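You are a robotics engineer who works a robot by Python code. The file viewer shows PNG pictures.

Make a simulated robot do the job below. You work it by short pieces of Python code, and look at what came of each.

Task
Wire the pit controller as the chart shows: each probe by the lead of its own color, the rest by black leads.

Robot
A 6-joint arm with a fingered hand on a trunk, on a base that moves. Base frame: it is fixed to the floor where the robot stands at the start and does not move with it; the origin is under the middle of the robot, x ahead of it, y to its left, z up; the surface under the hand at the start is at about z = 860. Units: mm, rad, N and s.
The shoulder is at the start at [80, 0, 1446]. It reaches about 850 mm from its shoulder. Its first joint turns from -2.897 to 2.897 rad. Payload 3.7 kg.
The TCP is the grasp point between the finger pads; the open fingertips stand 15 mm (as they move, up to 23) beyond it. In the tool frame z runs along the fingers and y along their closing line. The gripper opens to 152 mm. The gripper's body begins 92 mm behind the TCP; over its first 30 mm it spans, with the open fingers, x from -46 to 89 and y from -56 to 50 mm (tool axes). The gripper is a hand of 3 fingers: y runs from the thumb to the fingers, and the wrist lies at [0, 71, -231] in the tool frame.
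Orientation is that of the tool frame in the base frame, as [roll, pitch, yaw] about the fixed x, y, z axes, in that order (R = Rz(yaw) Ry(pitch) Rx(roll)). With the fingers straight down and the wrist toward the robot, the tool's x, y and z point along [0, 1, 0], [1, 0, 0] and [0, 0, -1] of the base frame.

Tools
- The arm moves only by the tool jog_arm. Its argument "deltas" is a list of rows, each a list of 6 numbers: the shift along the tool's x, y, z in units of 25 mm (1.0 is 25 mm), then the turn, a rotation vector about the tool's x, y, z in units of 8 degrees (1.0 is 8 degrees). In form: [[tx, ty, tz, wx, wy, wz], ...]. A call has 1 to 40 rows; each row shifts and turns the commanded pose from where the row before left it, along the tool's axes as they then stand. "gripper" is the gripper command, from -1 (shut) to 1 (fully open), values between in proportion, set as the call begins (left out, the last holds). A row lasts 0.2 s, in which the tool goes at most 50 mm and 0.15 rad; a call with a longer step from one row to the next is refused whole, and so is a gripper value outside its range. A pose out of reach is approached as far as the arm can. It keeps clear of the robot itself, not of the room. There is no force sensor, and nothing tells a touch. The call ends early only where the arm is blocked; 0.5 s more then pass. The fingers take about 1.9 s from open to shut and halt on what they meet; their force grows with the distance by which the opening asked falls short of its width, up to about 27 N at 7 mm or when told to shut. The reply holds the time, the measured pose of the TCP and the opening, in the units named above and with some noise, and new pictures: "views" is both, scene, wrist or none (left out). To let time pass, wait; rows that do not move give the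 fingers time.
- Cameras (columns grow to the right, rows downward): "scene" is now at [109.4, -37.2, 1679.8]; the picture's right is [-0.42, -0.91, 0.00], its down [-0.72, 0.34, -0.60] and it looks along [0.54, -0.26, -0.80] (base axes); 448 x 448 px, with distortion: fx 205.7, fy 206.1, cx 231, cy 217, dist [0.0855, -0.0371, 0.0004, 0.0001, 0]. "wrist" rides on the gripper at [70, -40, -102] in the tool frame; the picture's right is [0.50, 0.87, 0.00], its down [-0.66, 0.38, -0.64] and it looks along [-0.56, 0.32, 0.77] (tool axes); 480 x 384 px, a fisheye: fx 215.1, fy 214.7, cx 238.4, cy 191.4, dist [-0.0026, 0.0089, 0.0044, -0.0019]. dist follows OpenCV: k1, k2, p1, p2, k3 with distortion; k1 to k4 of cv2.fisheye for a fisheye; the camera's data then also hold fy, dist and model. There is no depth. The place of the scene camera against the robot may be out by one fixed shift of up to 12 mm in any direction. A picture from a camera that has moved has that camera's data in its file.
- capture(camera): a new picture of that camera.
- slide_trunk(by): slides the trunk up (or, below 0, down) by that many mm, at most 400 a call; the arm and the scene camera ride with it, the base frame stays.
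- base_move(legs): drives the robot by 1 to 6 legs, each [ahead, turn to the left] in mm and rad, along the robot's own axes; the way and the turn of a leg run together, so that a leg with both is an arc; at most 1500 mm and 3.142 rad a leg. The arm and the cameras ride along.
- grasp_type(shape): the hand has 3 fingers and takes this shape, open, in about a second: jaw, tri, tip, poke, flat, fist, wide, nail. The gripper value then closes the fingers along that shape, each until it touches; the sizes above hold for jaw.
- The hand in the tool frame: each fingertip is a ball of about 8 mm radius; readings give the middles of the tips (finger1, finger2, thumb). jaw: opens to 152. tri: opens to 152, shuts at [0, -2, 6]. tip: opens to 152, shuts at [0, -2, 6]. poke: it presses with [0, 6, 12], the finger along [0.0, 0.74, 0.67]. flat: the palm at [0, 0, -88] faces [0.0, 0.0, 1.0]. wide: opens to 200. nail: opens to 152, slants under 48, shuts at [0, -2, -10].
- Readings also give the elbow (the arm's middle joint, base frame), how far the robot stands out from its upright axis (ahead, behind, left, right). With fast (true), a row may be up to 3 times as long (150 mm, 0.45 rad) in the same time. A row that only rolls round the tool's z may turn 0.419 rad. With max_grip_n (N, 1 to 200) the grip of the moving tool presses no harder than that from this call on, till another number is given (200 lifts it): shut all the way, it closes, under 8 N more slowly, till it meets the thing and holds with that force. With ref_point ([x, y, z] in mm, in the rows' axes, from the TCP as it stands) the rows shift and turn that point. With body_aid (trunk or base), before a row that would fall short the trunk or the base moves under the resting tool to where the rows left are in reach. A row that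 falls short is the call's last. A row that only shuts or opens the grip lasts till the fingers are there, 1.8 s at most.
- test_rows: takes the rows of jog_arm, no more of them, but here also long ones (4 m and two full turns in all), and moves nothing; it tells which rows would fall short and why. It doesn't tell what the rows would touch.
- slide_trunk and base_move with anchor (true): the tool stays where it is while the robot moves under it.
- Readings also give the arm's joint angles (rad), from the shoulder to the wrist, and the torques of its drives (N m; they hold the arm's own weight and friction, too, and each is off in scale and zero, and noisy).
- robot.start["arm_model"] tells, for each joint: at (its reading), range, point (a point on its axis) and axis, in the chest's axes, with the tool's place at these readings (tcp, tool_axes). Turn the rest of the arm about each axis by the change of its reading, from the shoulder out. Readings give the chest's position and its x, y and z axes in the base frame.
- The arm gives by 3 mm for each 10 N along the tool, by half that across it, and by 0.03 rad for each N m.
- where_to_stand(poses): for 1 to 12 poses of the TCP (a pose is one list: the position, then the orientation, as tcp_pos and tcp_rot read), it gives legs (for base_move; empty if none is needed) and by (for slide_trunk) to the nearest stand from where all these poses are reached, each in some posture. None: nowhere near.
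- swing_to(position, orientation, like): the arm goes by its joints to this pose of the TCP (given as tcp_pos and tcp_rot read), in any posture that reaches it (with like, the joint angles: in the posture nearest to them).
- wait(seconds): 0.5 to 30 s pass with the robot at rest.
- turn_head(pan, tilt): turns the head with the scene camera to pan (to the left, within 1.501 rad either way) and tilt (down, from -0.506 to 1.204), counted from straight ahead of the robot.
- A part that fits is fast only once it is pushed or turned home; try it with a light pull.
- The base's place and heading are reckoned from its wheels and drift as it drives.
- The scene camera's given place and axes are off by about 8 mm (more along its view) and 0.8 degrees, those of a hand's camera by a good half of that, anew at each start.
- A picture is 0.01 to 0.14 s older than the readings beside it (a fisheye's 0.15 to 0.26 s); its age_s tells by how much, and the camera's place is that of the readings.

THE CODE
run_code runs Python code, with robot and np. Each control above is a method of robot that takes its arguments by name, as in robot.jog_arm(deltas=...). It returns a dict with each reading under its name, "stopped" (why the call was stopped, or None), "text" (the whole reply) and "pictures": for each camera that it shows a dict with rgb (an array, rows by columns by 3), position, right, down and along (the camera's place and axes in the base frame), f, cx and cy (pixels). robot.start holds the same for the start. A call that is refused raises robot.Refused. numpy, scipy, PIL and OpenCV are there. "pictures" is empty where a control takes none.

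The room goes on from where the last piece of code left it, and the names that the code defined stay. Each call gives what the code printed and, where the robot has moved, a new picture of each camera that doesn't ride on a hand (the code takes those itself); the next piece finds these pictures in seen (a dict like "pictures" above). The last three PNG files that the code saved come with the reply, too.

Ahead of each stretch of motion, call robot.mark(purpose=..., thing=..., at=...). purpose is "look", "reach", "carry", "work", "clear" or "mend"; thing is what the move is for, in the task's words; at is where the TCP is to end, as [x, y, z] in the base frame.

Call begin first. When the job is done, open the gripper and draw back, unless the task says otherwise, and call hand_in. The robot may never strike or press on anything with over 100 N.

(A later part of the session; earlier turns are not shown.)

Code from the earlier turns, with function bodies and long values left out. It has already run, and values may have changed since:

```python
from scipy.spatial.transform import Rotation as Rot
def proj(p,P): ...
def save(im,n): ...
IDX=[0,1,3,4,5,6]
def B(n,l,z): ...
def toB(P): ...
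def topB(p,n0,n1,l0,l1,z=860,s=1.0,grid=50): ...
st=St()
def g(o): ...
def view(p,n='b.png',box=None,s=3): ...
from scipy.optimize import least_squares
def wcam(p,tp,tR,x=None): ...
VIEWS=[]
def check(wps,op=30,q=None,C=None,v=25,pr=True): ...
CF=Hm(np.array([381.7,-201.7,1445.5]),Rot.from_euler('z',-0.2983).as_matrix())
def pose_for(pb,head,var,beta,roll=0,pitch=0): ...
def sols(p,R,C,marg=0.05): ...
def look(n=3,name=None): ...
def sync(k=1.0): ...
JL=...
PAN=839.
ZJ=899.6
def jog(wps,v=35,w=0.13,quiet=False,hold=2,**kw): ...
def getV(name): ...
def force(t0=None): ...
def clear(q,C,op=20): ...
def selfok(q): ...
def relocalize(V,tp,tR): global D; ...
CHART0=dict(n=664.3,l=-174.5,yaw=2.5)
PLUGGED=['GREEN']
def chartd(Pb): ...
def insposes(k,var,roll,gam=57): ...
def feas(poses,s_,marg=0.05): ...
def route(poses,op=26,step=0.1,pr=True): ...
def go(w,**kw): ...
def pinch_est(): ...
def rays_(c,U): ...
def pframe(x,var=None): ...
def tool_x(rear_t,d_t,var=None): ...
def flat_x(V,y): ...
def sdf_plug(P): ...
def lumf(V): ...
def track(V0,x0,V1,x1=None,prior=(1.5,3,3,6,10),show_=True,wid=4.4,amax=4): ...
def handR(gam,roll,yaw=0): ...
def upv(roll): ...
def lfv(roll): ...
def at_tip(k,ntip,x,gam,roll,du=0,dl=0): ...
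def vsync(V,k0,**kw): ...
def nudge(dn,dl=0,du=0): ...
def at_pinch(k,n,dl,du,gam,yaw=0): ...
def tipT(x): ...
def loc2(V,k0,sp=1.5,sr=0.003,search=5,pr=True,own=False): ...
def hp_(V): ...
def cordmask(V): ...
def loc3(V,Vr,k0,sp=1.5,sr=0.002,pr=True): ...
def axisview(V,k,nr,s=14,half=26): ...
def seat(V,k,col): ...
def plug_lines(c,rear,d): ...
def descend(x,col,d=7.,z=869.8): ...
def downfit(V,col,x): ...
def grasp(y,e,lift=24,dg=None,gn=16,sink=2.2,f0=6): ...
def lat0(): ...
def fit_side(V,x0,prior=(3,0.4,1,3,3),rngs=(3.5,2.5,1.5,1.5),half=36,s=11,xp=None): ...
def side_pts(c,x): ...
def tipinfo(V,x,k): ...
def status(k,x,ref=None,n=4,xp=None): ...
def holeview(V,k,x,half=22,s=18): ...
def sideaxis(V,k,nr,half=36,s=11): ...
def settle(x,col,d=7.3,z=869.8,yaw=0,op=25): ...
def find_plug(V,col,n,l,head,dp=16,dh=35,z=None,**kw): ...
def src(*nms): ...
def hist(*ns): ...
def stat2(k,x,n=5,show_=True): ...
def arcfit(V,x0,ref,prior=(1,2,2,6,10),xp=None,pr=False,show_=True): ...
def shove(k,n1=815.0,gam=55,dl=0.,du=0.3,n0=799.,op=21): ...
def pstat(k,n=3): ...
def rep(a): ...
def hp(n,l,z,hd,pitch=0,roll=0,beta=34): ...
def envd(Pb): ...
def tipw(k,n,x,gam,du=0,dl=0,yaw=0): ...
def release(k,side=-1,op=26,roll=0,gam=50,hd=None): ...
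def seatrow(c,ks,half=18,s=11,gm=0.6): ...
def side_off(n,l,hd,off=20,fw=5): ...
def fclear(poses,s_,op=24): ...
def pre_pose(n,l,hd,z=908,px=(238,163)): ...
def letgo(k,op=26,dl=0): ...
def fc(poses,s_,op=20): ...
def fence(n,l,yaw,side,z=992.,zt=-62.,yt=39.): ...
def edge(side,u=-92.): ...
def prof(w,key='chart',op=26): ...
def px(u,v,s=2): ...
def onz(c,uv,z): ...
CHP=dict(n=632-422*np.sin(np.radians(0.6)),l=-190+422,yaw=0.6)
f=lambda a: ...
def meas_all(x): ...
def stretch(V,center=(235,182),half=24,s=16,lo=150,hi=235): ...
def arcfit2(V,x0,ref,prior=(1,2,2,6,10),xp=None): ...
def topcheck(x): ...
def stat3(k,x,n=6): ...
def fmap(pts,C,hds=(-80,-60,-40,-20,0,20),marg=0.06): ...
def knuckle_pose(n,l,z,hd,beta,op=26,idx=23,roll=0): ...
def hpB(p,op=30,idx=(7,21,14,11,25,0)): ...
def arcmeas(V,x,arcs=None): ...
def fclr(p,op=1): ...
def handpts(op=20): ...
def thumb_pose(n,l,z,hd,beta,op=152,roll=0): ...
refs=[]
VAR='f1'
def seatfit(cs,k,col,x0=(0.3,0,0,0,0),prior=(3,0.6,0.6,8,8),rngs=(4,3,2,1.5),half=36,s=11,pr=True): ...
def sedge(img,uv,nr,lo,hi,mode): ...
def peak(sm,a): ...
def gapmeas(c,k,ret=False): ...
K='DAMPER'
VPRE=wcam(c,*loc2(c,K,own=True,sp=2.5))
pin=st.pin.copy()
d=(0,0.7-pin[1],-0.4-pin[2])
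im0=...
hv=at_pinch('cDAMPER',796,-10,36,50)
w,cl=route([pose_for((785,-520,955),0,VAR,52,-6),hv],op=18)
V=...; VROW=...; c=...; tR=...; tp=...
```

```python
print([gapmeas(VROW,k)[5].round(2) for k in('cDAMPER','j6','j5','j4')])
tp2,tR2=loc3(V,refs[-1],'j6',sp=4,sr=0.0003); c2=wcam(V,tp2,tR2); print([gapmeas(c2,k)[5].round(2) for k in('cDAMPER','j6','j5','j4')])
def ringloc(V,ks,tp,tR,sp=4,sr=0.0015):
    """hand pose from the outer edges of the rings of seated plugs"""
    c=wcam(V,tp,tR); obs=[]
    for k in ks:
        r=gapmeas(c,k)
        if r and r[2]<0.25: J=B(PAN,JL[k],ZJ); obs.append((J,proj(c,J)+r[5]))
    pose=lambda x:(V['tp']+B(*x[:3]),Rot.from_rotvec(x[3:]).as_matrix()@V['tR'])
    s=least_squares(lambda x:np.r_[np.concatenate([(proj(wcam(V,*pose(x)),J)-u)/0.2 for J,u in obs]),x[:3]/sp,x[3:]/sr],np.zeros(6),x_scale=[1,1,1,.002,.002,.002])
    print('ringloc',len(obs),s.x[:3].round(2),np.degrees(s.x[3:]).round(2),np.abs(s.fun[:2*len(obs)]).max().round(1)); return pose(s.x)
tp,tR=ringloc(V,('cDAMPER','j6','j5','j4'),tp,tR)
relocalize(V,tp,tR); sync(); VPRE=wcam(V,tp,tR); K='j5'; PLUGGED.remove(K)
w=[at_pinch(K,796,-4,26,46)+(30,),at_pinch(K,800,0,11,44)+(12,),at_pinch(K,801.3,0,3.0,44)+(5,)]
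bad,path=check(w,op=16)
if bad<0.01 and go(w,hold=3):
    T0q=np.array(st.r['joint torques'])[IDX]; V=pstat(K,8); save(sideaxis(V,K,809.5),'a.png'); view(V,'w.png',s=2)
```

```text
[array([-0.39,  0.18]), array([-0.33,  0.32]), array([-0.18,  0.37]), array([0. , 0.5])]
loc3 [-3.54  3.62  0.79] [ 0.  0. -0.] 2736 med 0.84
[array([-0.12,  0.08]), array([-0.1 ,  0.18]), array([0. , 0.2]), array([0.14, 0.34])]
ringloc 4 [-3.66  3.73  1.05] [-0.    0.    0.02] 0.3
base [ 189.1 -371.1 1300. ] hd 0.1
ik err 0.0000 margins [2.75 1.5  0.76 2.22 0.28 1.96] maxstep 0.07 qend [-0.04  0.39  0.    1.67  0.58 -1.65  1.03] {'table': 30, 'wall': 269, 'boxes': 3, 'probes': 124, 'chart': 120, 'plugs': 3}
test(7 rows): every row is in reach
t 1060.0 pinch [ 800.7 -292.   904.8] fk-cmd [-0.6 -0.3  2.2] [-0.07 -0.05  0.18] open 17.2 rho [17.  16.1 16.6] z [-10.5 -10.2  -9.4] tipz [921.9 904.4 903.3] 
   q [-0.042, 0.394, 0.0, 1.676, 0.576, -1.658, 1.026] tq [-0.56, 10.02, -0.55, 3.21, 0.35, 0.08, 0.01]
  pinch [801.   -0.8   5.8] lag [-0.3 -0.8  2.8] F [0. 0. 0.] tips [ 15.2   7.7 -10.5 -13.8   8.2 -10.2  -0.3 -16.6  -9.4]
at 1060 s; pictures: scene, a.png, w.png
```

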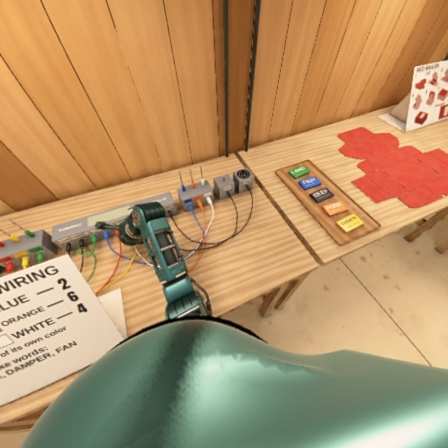

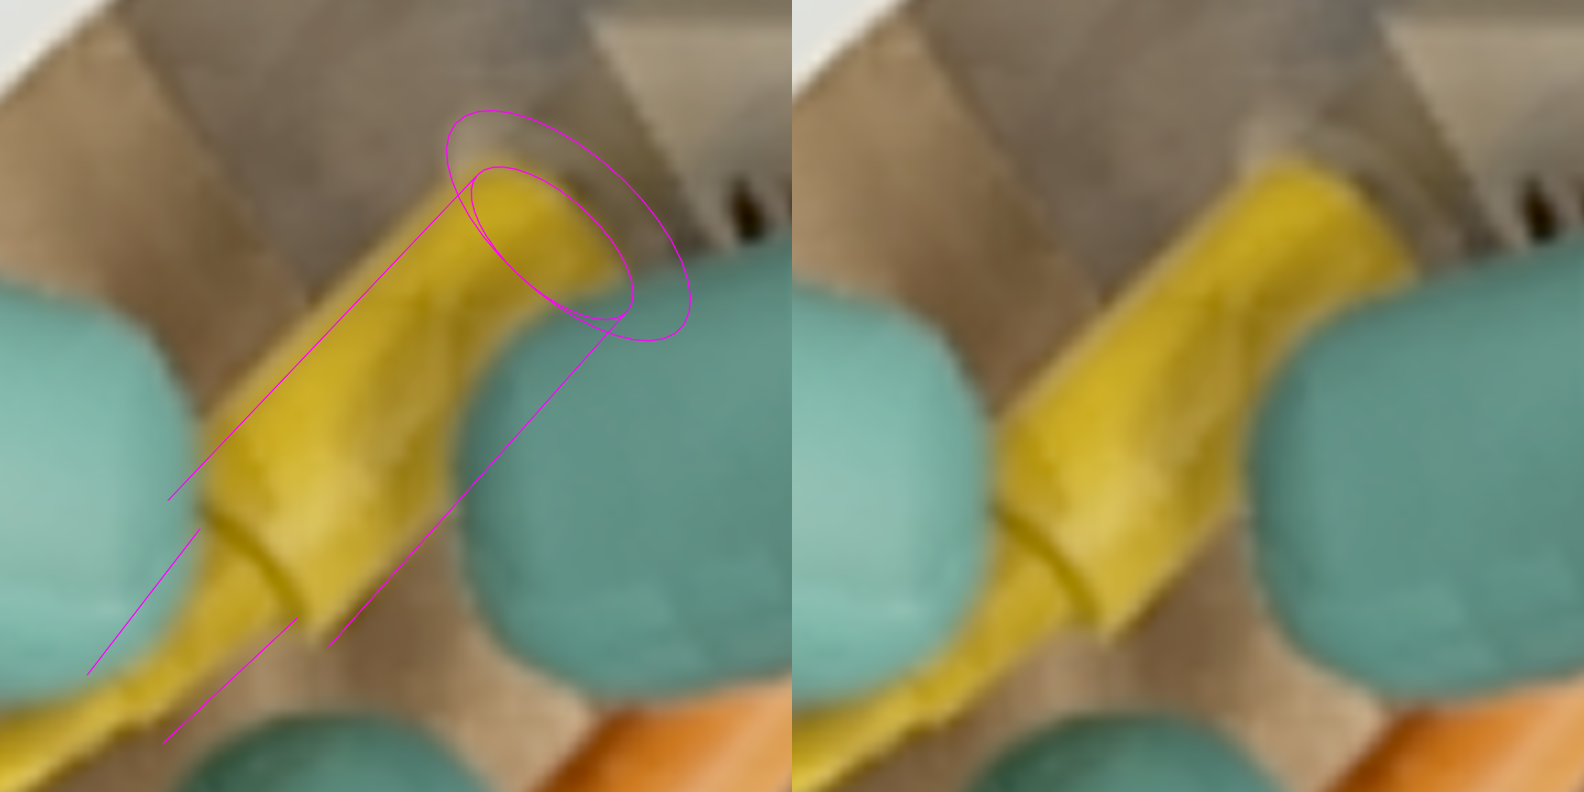

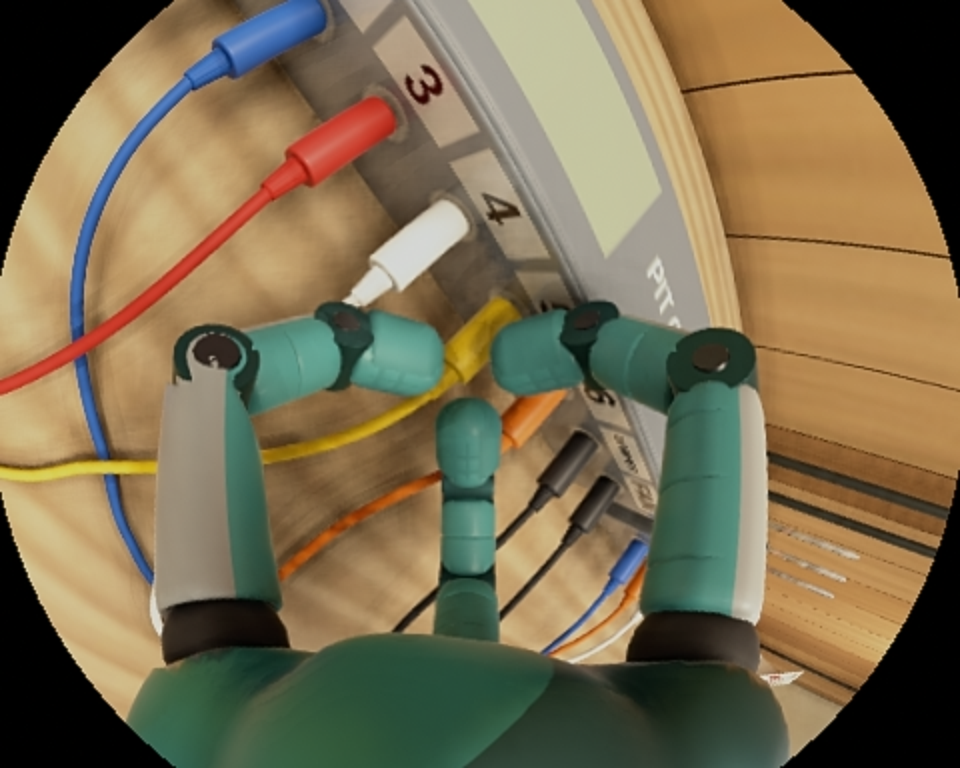

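```python
V=pstat(K,14); c=wcam(V,*V['loc'])
for k in('j4','j3','j2','cDAMPER'): r=gapmeas(c,k); print(k,None if r is None else np.round(r[:5],2))
save(np.hstack([sideaxis(V,'j4',811,half=44,s=9)[:,:792],sideaxis(V,'j6',811,half=44,s=9)[:,:792]]),'a.png')
print(force(np.array(VIEWS[-3].get('tq',T0q))) if False else '')
P=toB(handpts(16)[:,:3]@V['loc'][1].T+V['loc'][0])-[0,JL[K],ZJ]; print(P[14:19].round(1)); print(P[21:26].round(1))
```

```text
pinch [801.   -0.8   5.8] lag [-0.3 -0.8  2.8] F [0. 0. 0.] tips [ 15.2   7.7 -10.5 -13.8   8.2 -10.2  -0.3 -16.6  -9.4]
j4 [  0.42   0.05   0.12 130.28  59.16]
j3 [  1.46   0.07   0.17 126.65  58.18]
j2 None
cDAMPER None

[[800.3 -14.7   5.1]
 [793.6 -25.1   3.5]
 [786.9 -35.5   1.8]
 [774.1 -44.7   7.5]
 [761.3 -53.9  13.2]]
[[800.3  13.1   5.1]
 [793.5  23.4   3.4]
 [786.7  33.8   1.7]
 [773.8  42.9   7.4]
 [760.9  52.1  13. ]]
at 1060 s; pictures: a.png
```

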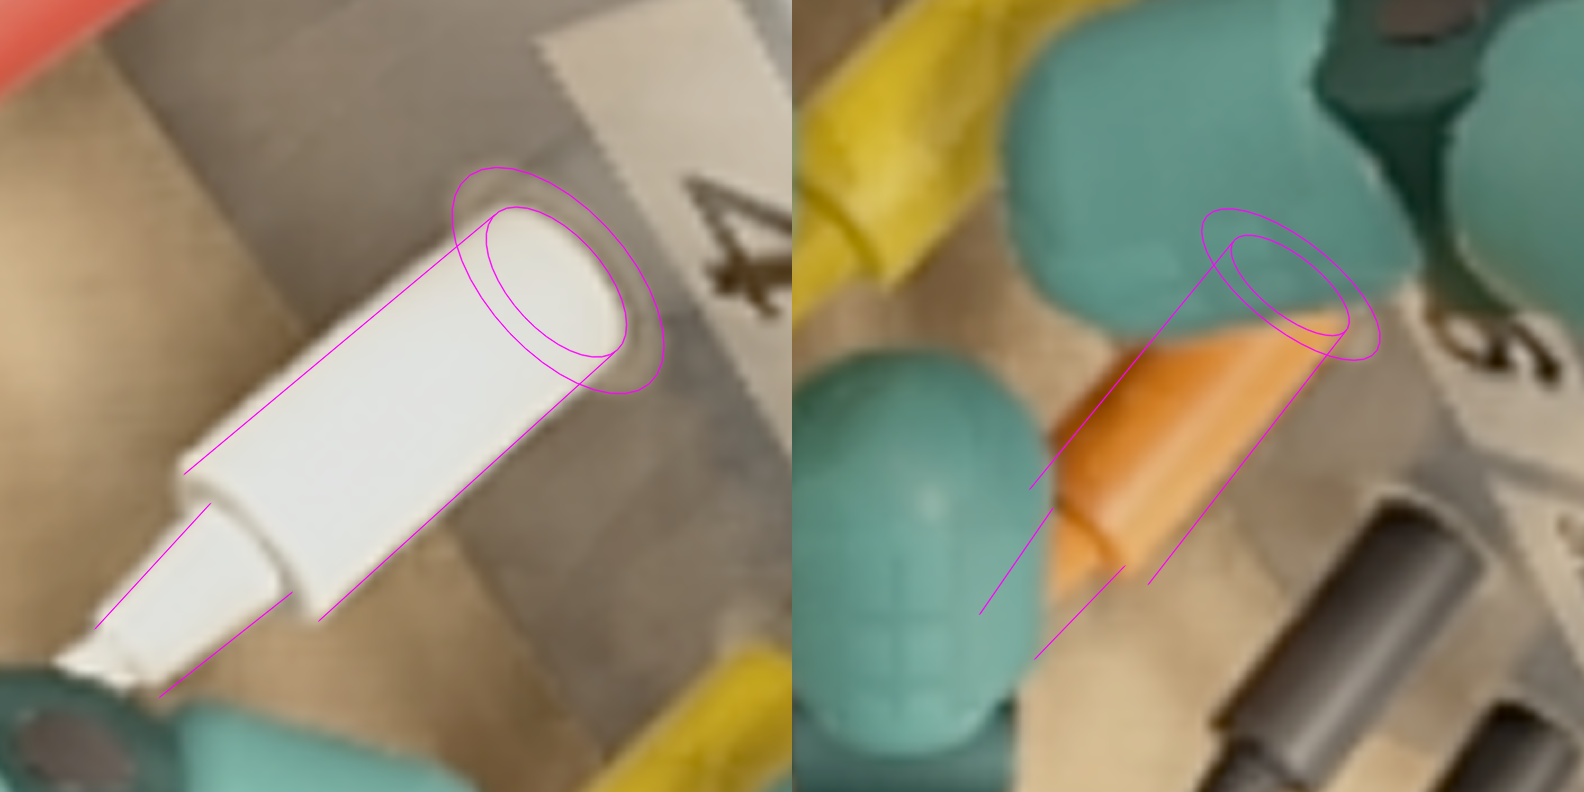

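```python
robot.mark(purpose='work',thing='yellow plug home in jack 5',at=list(map(float,nudge(2))))
jog([(st.cp,st.cR),(nudge(0,0.6,-1.0),st.cR)],hold=2,gripper=g(3.5),max_grip_n=26,quiet=True)
V=pstat(K,4); im0=sideaxis(V,K,811)[:,:792]
if abs(st.pin[1])<1.8 and st.pin[2]<4.6:
    jog([(nudge(3,-st.pin[1]*0.7,0),st.cR,3),(nudge(12.0,-st.pin[1]*0.7,0.3),st.cR,2.8)],hold=2,quiet=True)
    V=pstat(K,8); im0=np.hstack([im0,sideaxis(V,K,811)[:,:792]])
save(im0,'a.png'); view(V,'w.png',s=2)
```

```text
pinch [799.6  -1.2   4.6] lag [-1.7 -1.8  2.6] F [1.6 0.1 1.8] tips [  3.    3.  -14.1 -10.1   5.7  -9.5   0.8 -12.5  -8.8]
at 1062 s; pictures: scene, a.png, w.png
```

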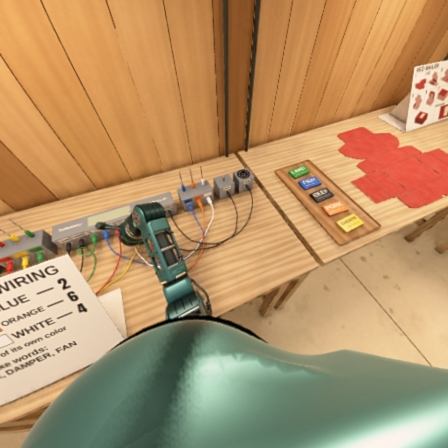

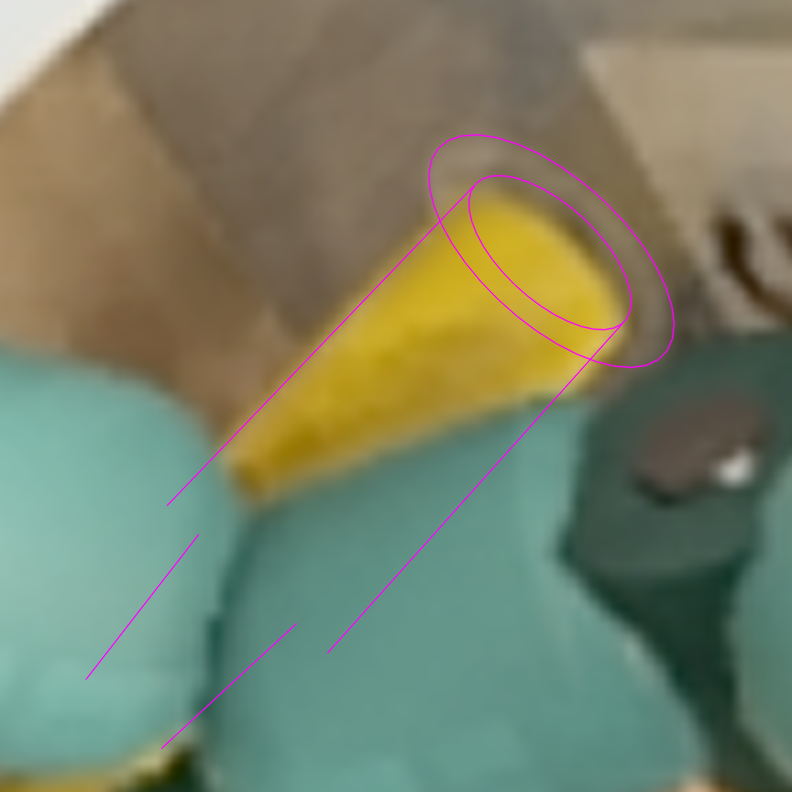

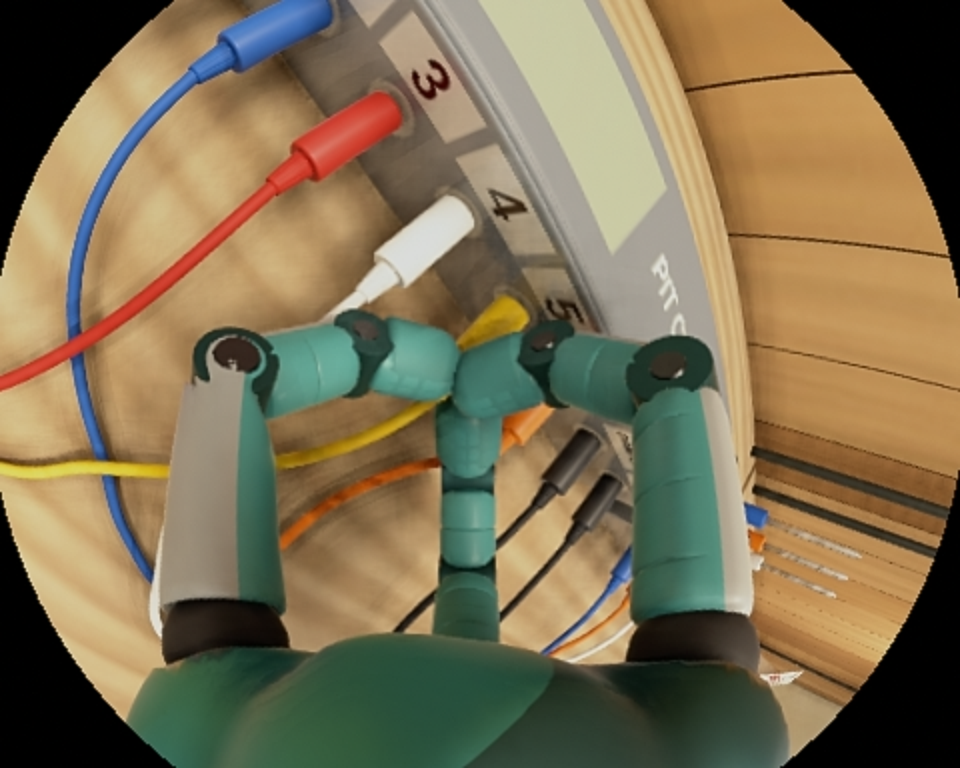

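```python
jog([(nudge(3,0.5,0),st.cR,3),(nudge(11.5,0.5,0.0),st.cR,2.8)],hold=2,quiet=True)
V=pstat(K,8); save(sideaxis(V,K,811),'a.png'); r=gapmeas(wcam(V,*V['loc']),K); print(r)
```

```text
pinch [802.3  -0.2   3. ] lag [-10.5  -1.3   0.8] F [17.7  0.7 -0. ] tips [  4.7   2.5 -12.8 -10.9   5.9  -9.4  -0.1 -11.5 -10.5]
None
at 1064 s; pictures: scene, a.png
```

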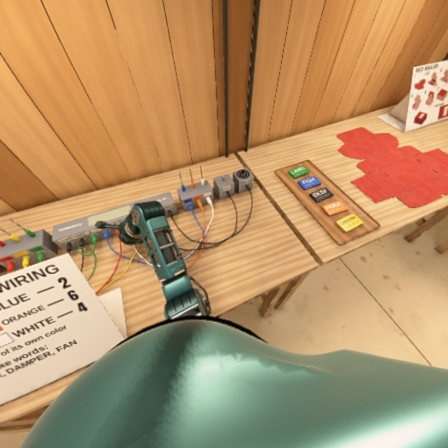

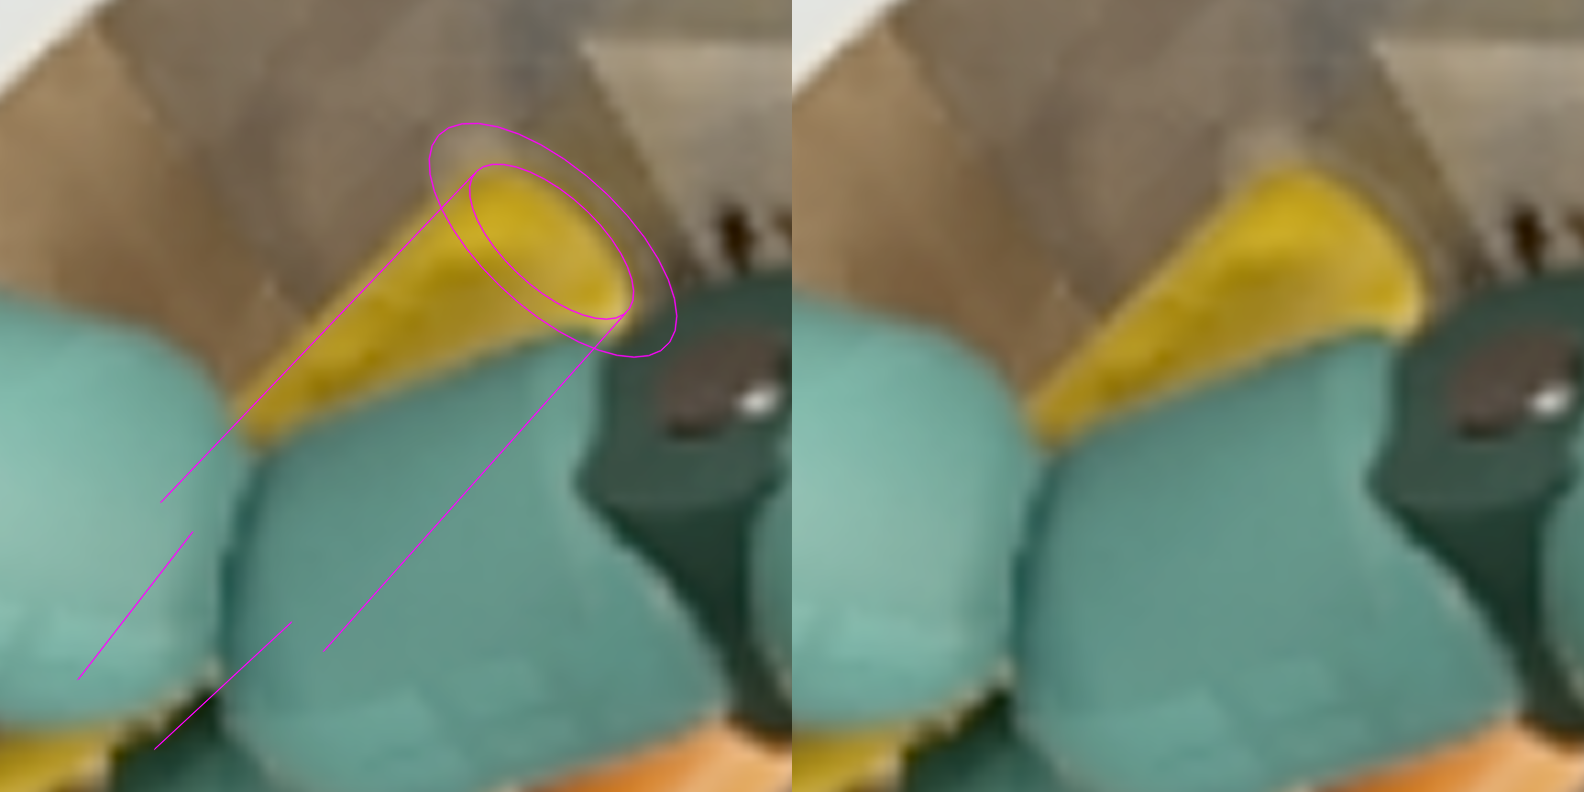

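```python
jog([(nudge(2.5,0,0),st.cR,2.5)],hold=1,quiet=True); V=pstat(K,3); lag=st.lag.copy(); PLUGGED.append(K)
jog([(nudge(lag[0]-0.8,0,1.0),st.cR,7)],hold=0,quiet=True)
robot.mark(purpose='mend',thing='red plug, not quite flush in jack 3',at=list(map(float,at_pinch('j3',802,0,3,44)[0])))
w=[(st.cp,st.cR),(nudge(-2.5,0,4),st.cR,5),(nudge(-5,4,22),st.cR,12),at_pinch('j4',795,4,30,45)+(22,)]
bad,path=check(w,op=10)
if bad<0.01 and go(w,hold=3,gripper=g(9)):
    V=look(16,'row2'); tp,tR=loc3(V,VPRE,'j4',pr=False); c=wcam(V,tp,tR)
    for k in('cDAMPER','j6','j5','j4','j3','j2','j1','cPOWER'): r=gapmeas(c,k); print(k,None if r is None else np.round(r[:5],2))
    save(seatrow(c,['j6','j5','j3','j2'],half=26,s=8,gm=0.8),'z.png'); view(V,'w.png',s=2)
```

```text
pinch [803.9  -1.    1.4] lag [-11.5  -1.6  -1.1] F [22.9  0.5  1.4] tips [  3.6   2.5 -13.3 -10.9   5.9  -9.4  -0.1 -11.5 -10.5]
ik err 0.0001 margins [2.72 1.55 0.82 2.29 0.3  1.86] maxstep 0.05 qend [-0.14  0.41  0.    1.75  0.53 -1.67  1.14] {'table': 31, 'wall': 269, 'boxes': 2, 'probes': 166, 'chart': 85, 'plugs': -1}
test(6 rows): every row is in reach
t 1067.7 pinch [ 793.6 -250.4  930. ] fk-cmd [-1.4  0.2  0.3] [0.12 0.39 0.11] open 8.9 rho [12.3 13.  12.8] z [-10.2 -10.1 -10.3] tipz [943.6 930.7 930.6] 
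   q [-0.143, 0.407, 0.0, 1.752, 0.538, -1.677, 1.143] tq [0.14, 11.79, -0.3, 4.33, 0.48, 0.7, -0.25]
cDAMPER None
j6 None
j5 None
j4 None
j3 [  1.39   0.12   0.12 155.37  61.14]
j2 [  0.19   0.12   0.1  151.55  60.34]
j1 [ -0.47   0.1    0.17 156.66  61.4 ]
cPOWER None
at 1068 s; pictures: scene, z.png, w.png
```

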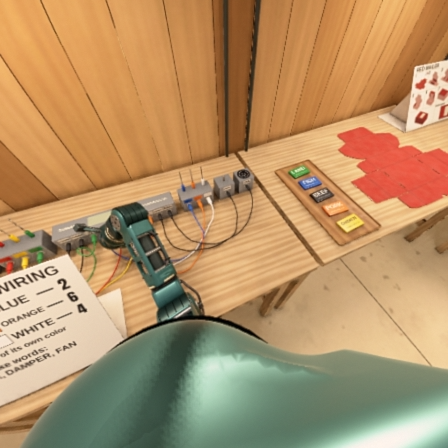

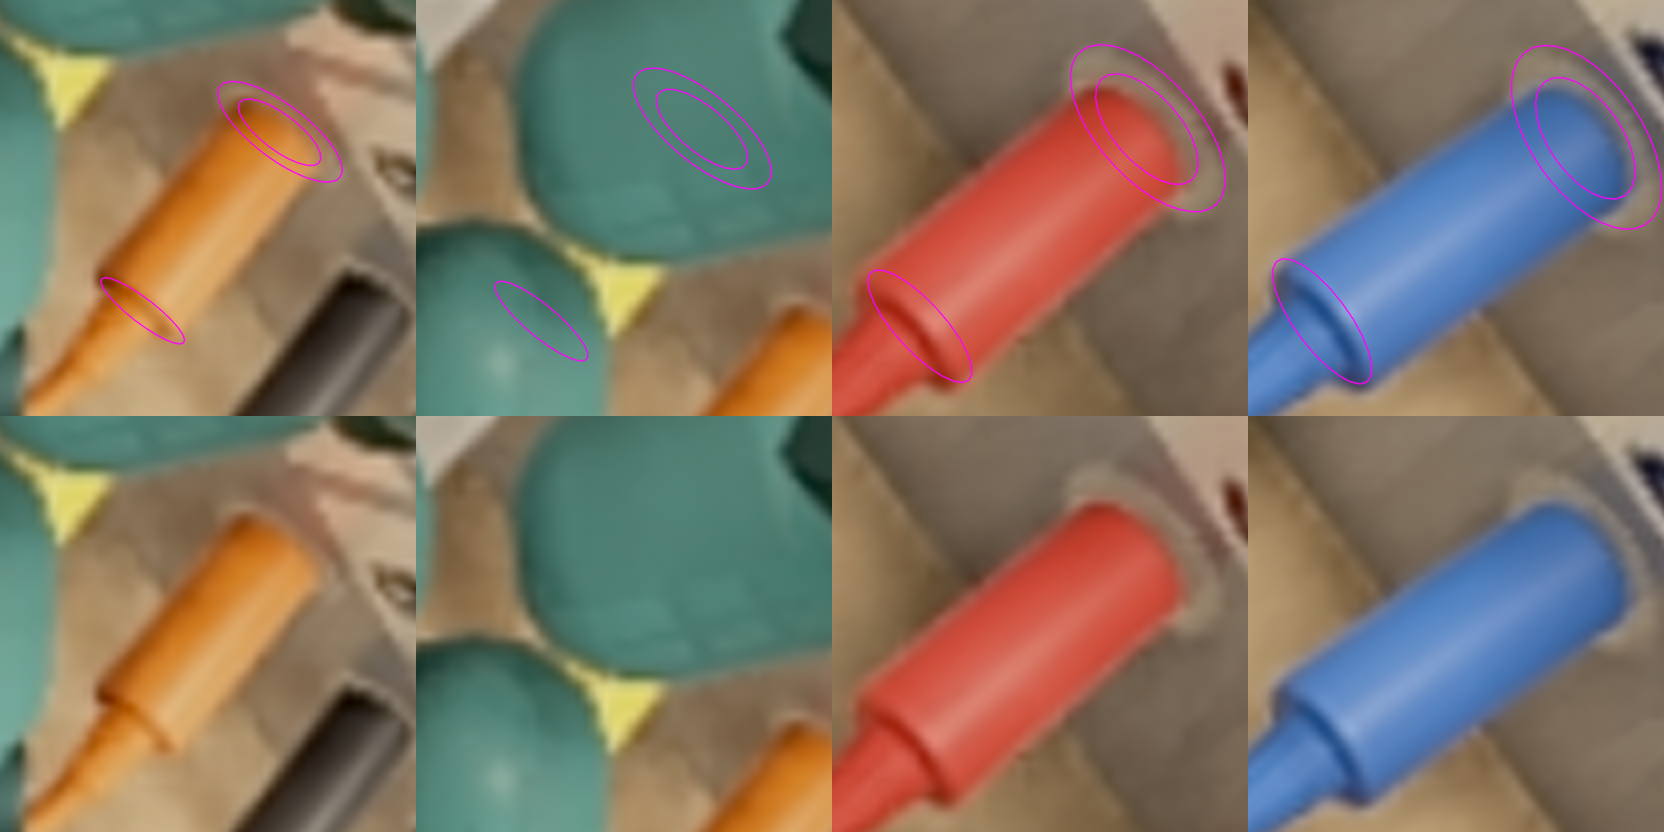

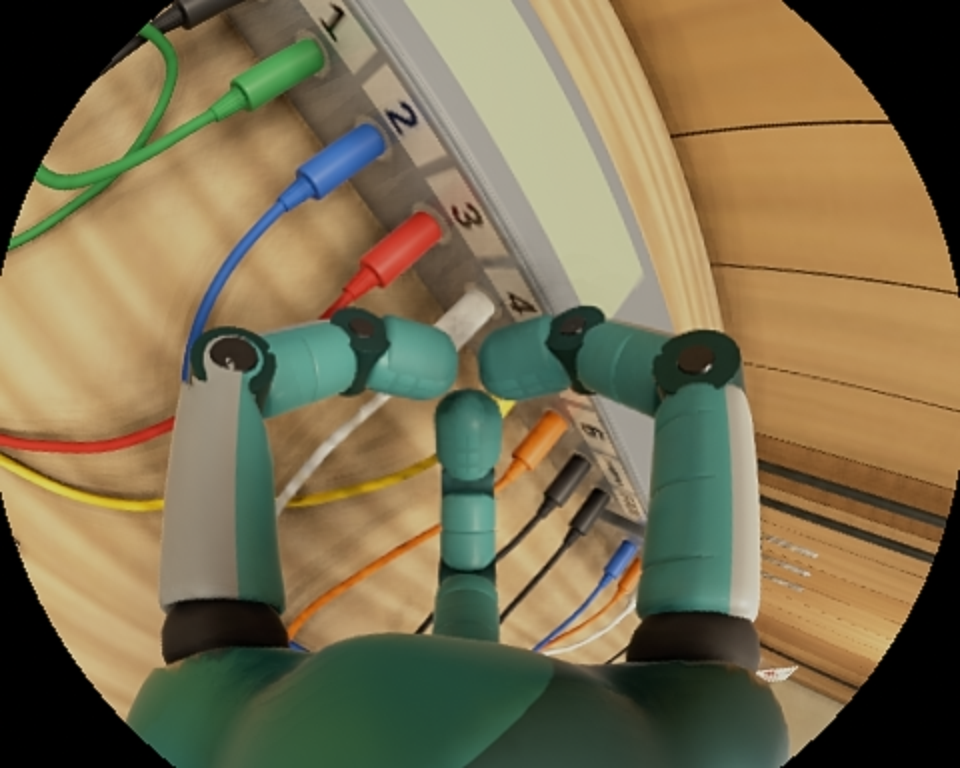

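```python
tp,tR=ringloc(V,('j3','j2','j1'),tp,tR); relocalize(V,tp,tR); sync(); VPRE=wcam(V,tp,tR); K='j3'; PLUGGED.remove(K)
w=[at_pinch(K,797,-3,20,44)+(18,),at_pinch(K,799.6,0,4.2,44)+(6,)]
bad,path=check(w,op=9)
if bad<0.01 and go(w,hold=2):
    V=pstat(K,6); pin=st.pin.copy(); im0=sideaxis(V,K,811)[:,:792]
    if abs(pin[1])<2.2 and 2.5<pin[2]<6.8:
        T0q=np.array(st.r['joint torques'])[IDX]
        robot.mark(purpose='work',thing='red plug home in jack 3',at=list(map(float,nudge(3))))
        jog([(st.cp,st.cR),(nudge(0.8,-pin[1]*0.7,-1.6),st.cR)],hold=1,gripper=g(3.5),max_grip_n=26,quiet=True)
        jog([(nudge(3,0,0),st.cR,3),(nudge(13.5,0,0),st.cR,2.8)],hold=2,quiet=True)
        V=pstat(K,8); im0=np.hstack([im0,sideaxis(V,K,811)[:,:792]])
    save(im0,'a.png')
```

```text
ringloc 3 [ 0.37 -0.98  0.6 ] [ 0.   -0.   -0.01] 0.2
base [ 189.5 -372.1 1300. ] hd 0.1
ik err 0.0000 margins [2.64 1.57 0.84 2.34 0.36 1.82] maxstep 0.05 qend [-0.22  0.42  0.    1.64  0.5  -1.56  1.16] {'table': 32, 'wall': 273, 'boxes': 6, 'probes': 173, 'chart': 63, 'plugs': 5}
test(5 rows): every row is in reach
t 1069.6 pinch [ 799.6 -217.8  905.8] fk-cmd [-0.  -0.2  2. ] [-0.36 -0.38  0.04] open 8.0 rho [12.3 12.  12.8] z [-10.2 -10.6 -10.3] tipz [919.3 906.8 906.3] 
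   q [-0.225, 0.414, 0.0, 1.644, 0.489, -1.56, 1.154] tq [-0.49, 10.84, -0.84, 3.93, 0.49, 0.34, 0.01]
  pinch [799.2  -0.3   6.1] lag [-0.4 -0.2  2. ] F [-0.5 -0.2  1.9] tips [ 11.1   5.2 -10.2 -10.5   5.8 -10.6  -0.1 -12.8 -10.3]
  pinch [801.1   0.8   3.7] lag [-12.8   0.7   1. ] F [22.  -0.1 -0.1] tips [  4.6   2.9 -13.3 -10.2   6.6  -9.6  -0.5 -10.7  -9.6]
at 1073 s; pictures: scene, a.png
```

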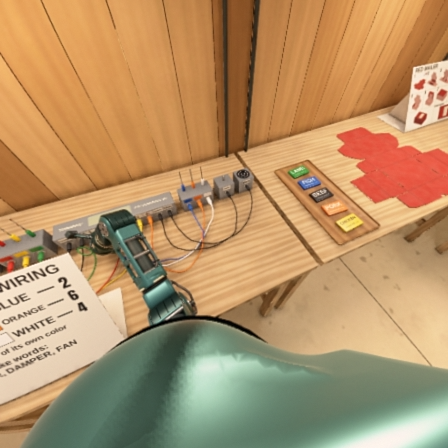

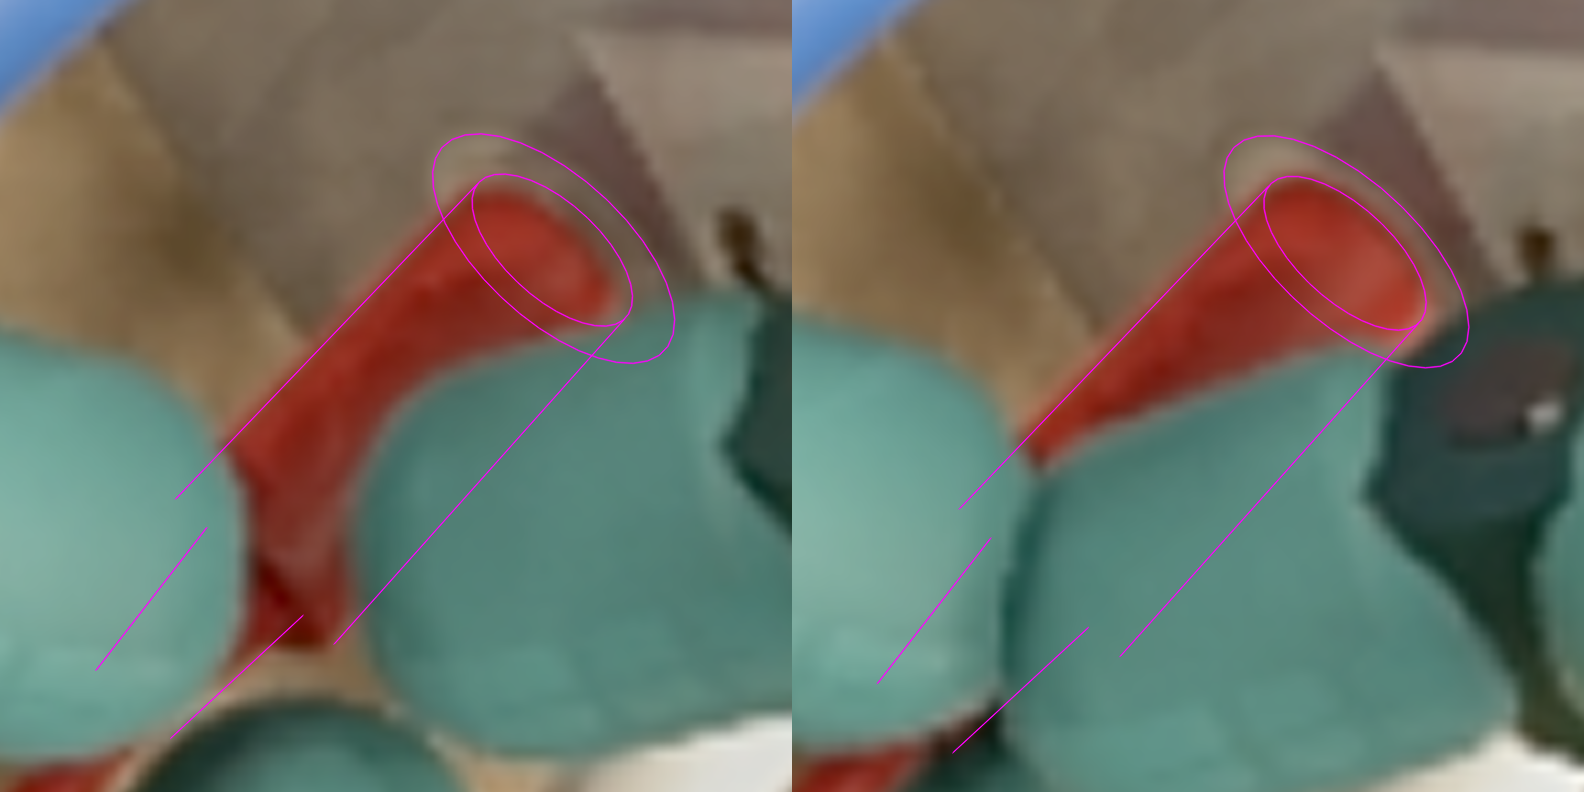

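```python
lag=st.lag.copy(); PLUGGED.append(K); hv=at_pinch('j6',790,-8,42,46)
robot.mark(purpose='clear',thing='plugs in the controller',at=list(map(float,hv[0])))
jog([(nudge(lag[0]-0.8,0,1.0),st.cR,7)],hold=0,quiet=True)
w=[(st.cp,st.cR),(nudge(-2.5,0,4),st.cR,5),(nudge(-5,-4,24),st.cR,12),hv+(30,)]
bad,path=check(w,op=12)
if bad<0.01 and go(w,hold=3,gripper=g(12)):
    V=look(16,'row3'); tp,tR=loc3(V,VPRE,'j4',pr=False); c=wcam(V,tp,tR)
    for k in('cDAMPER','j6','j5','j4','j3','j2'): r=gapmeas(c,k); print(k,None if r is None else np.round(r[:5],2))
    save(seatrow(c,['j6','j5','j4','j3'],half=26,s=8,gm=0.8),'z.png')
    ims=[topB(getV(nm),540,860,-260,320,z=863,s=2.2,grid=50) for nm in('k3a','laid')]; save(np.vstack(ims),'t.png')
```

```text
ik err 0.0000 margins [2.64 1.54 0.74 2.23 0.21 1.81] maxstep 0.07 qend [ 0.07  0.39  0.    1.82  0.63 -1.8   1.01] {'table': 31, 'wall': 271, 'boxes': 4, 'probes': 138, 'chart': 62, 'plugs': 1}
test(8 rows): every row is in reach
t 1076.4 pinch [ 789.6 -336.3  941.3] fk-cmd [-0.4  0.3 -0.3] [-0.08  0.14  0.39] open 11.8 rho [15.  14.2 13.5] z [-9.  -9.8 -9.9] tipz [956.4 940.6 941. ] 
   q [0.068, 0.389, 0.0, 1.82, 0.634, -1.801, 1.007] tq [-0.41, 11.52, -0.78, 4.48, 0.35, 0.86, -0.13]
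cDAMPER None
j6 [  0.42   0.1    0.08 175.73  62.47]
j5 [ -0.01   0.05   0.1  166.62  60.82]
j4 [  0.57   0.11   0.21 165.48  60.6 ]
j3 [ -0.32   0.05   0.12 172.47  61.9 ]
j2 None
at 1076 s; pictures: scene, z.png, t.png
```

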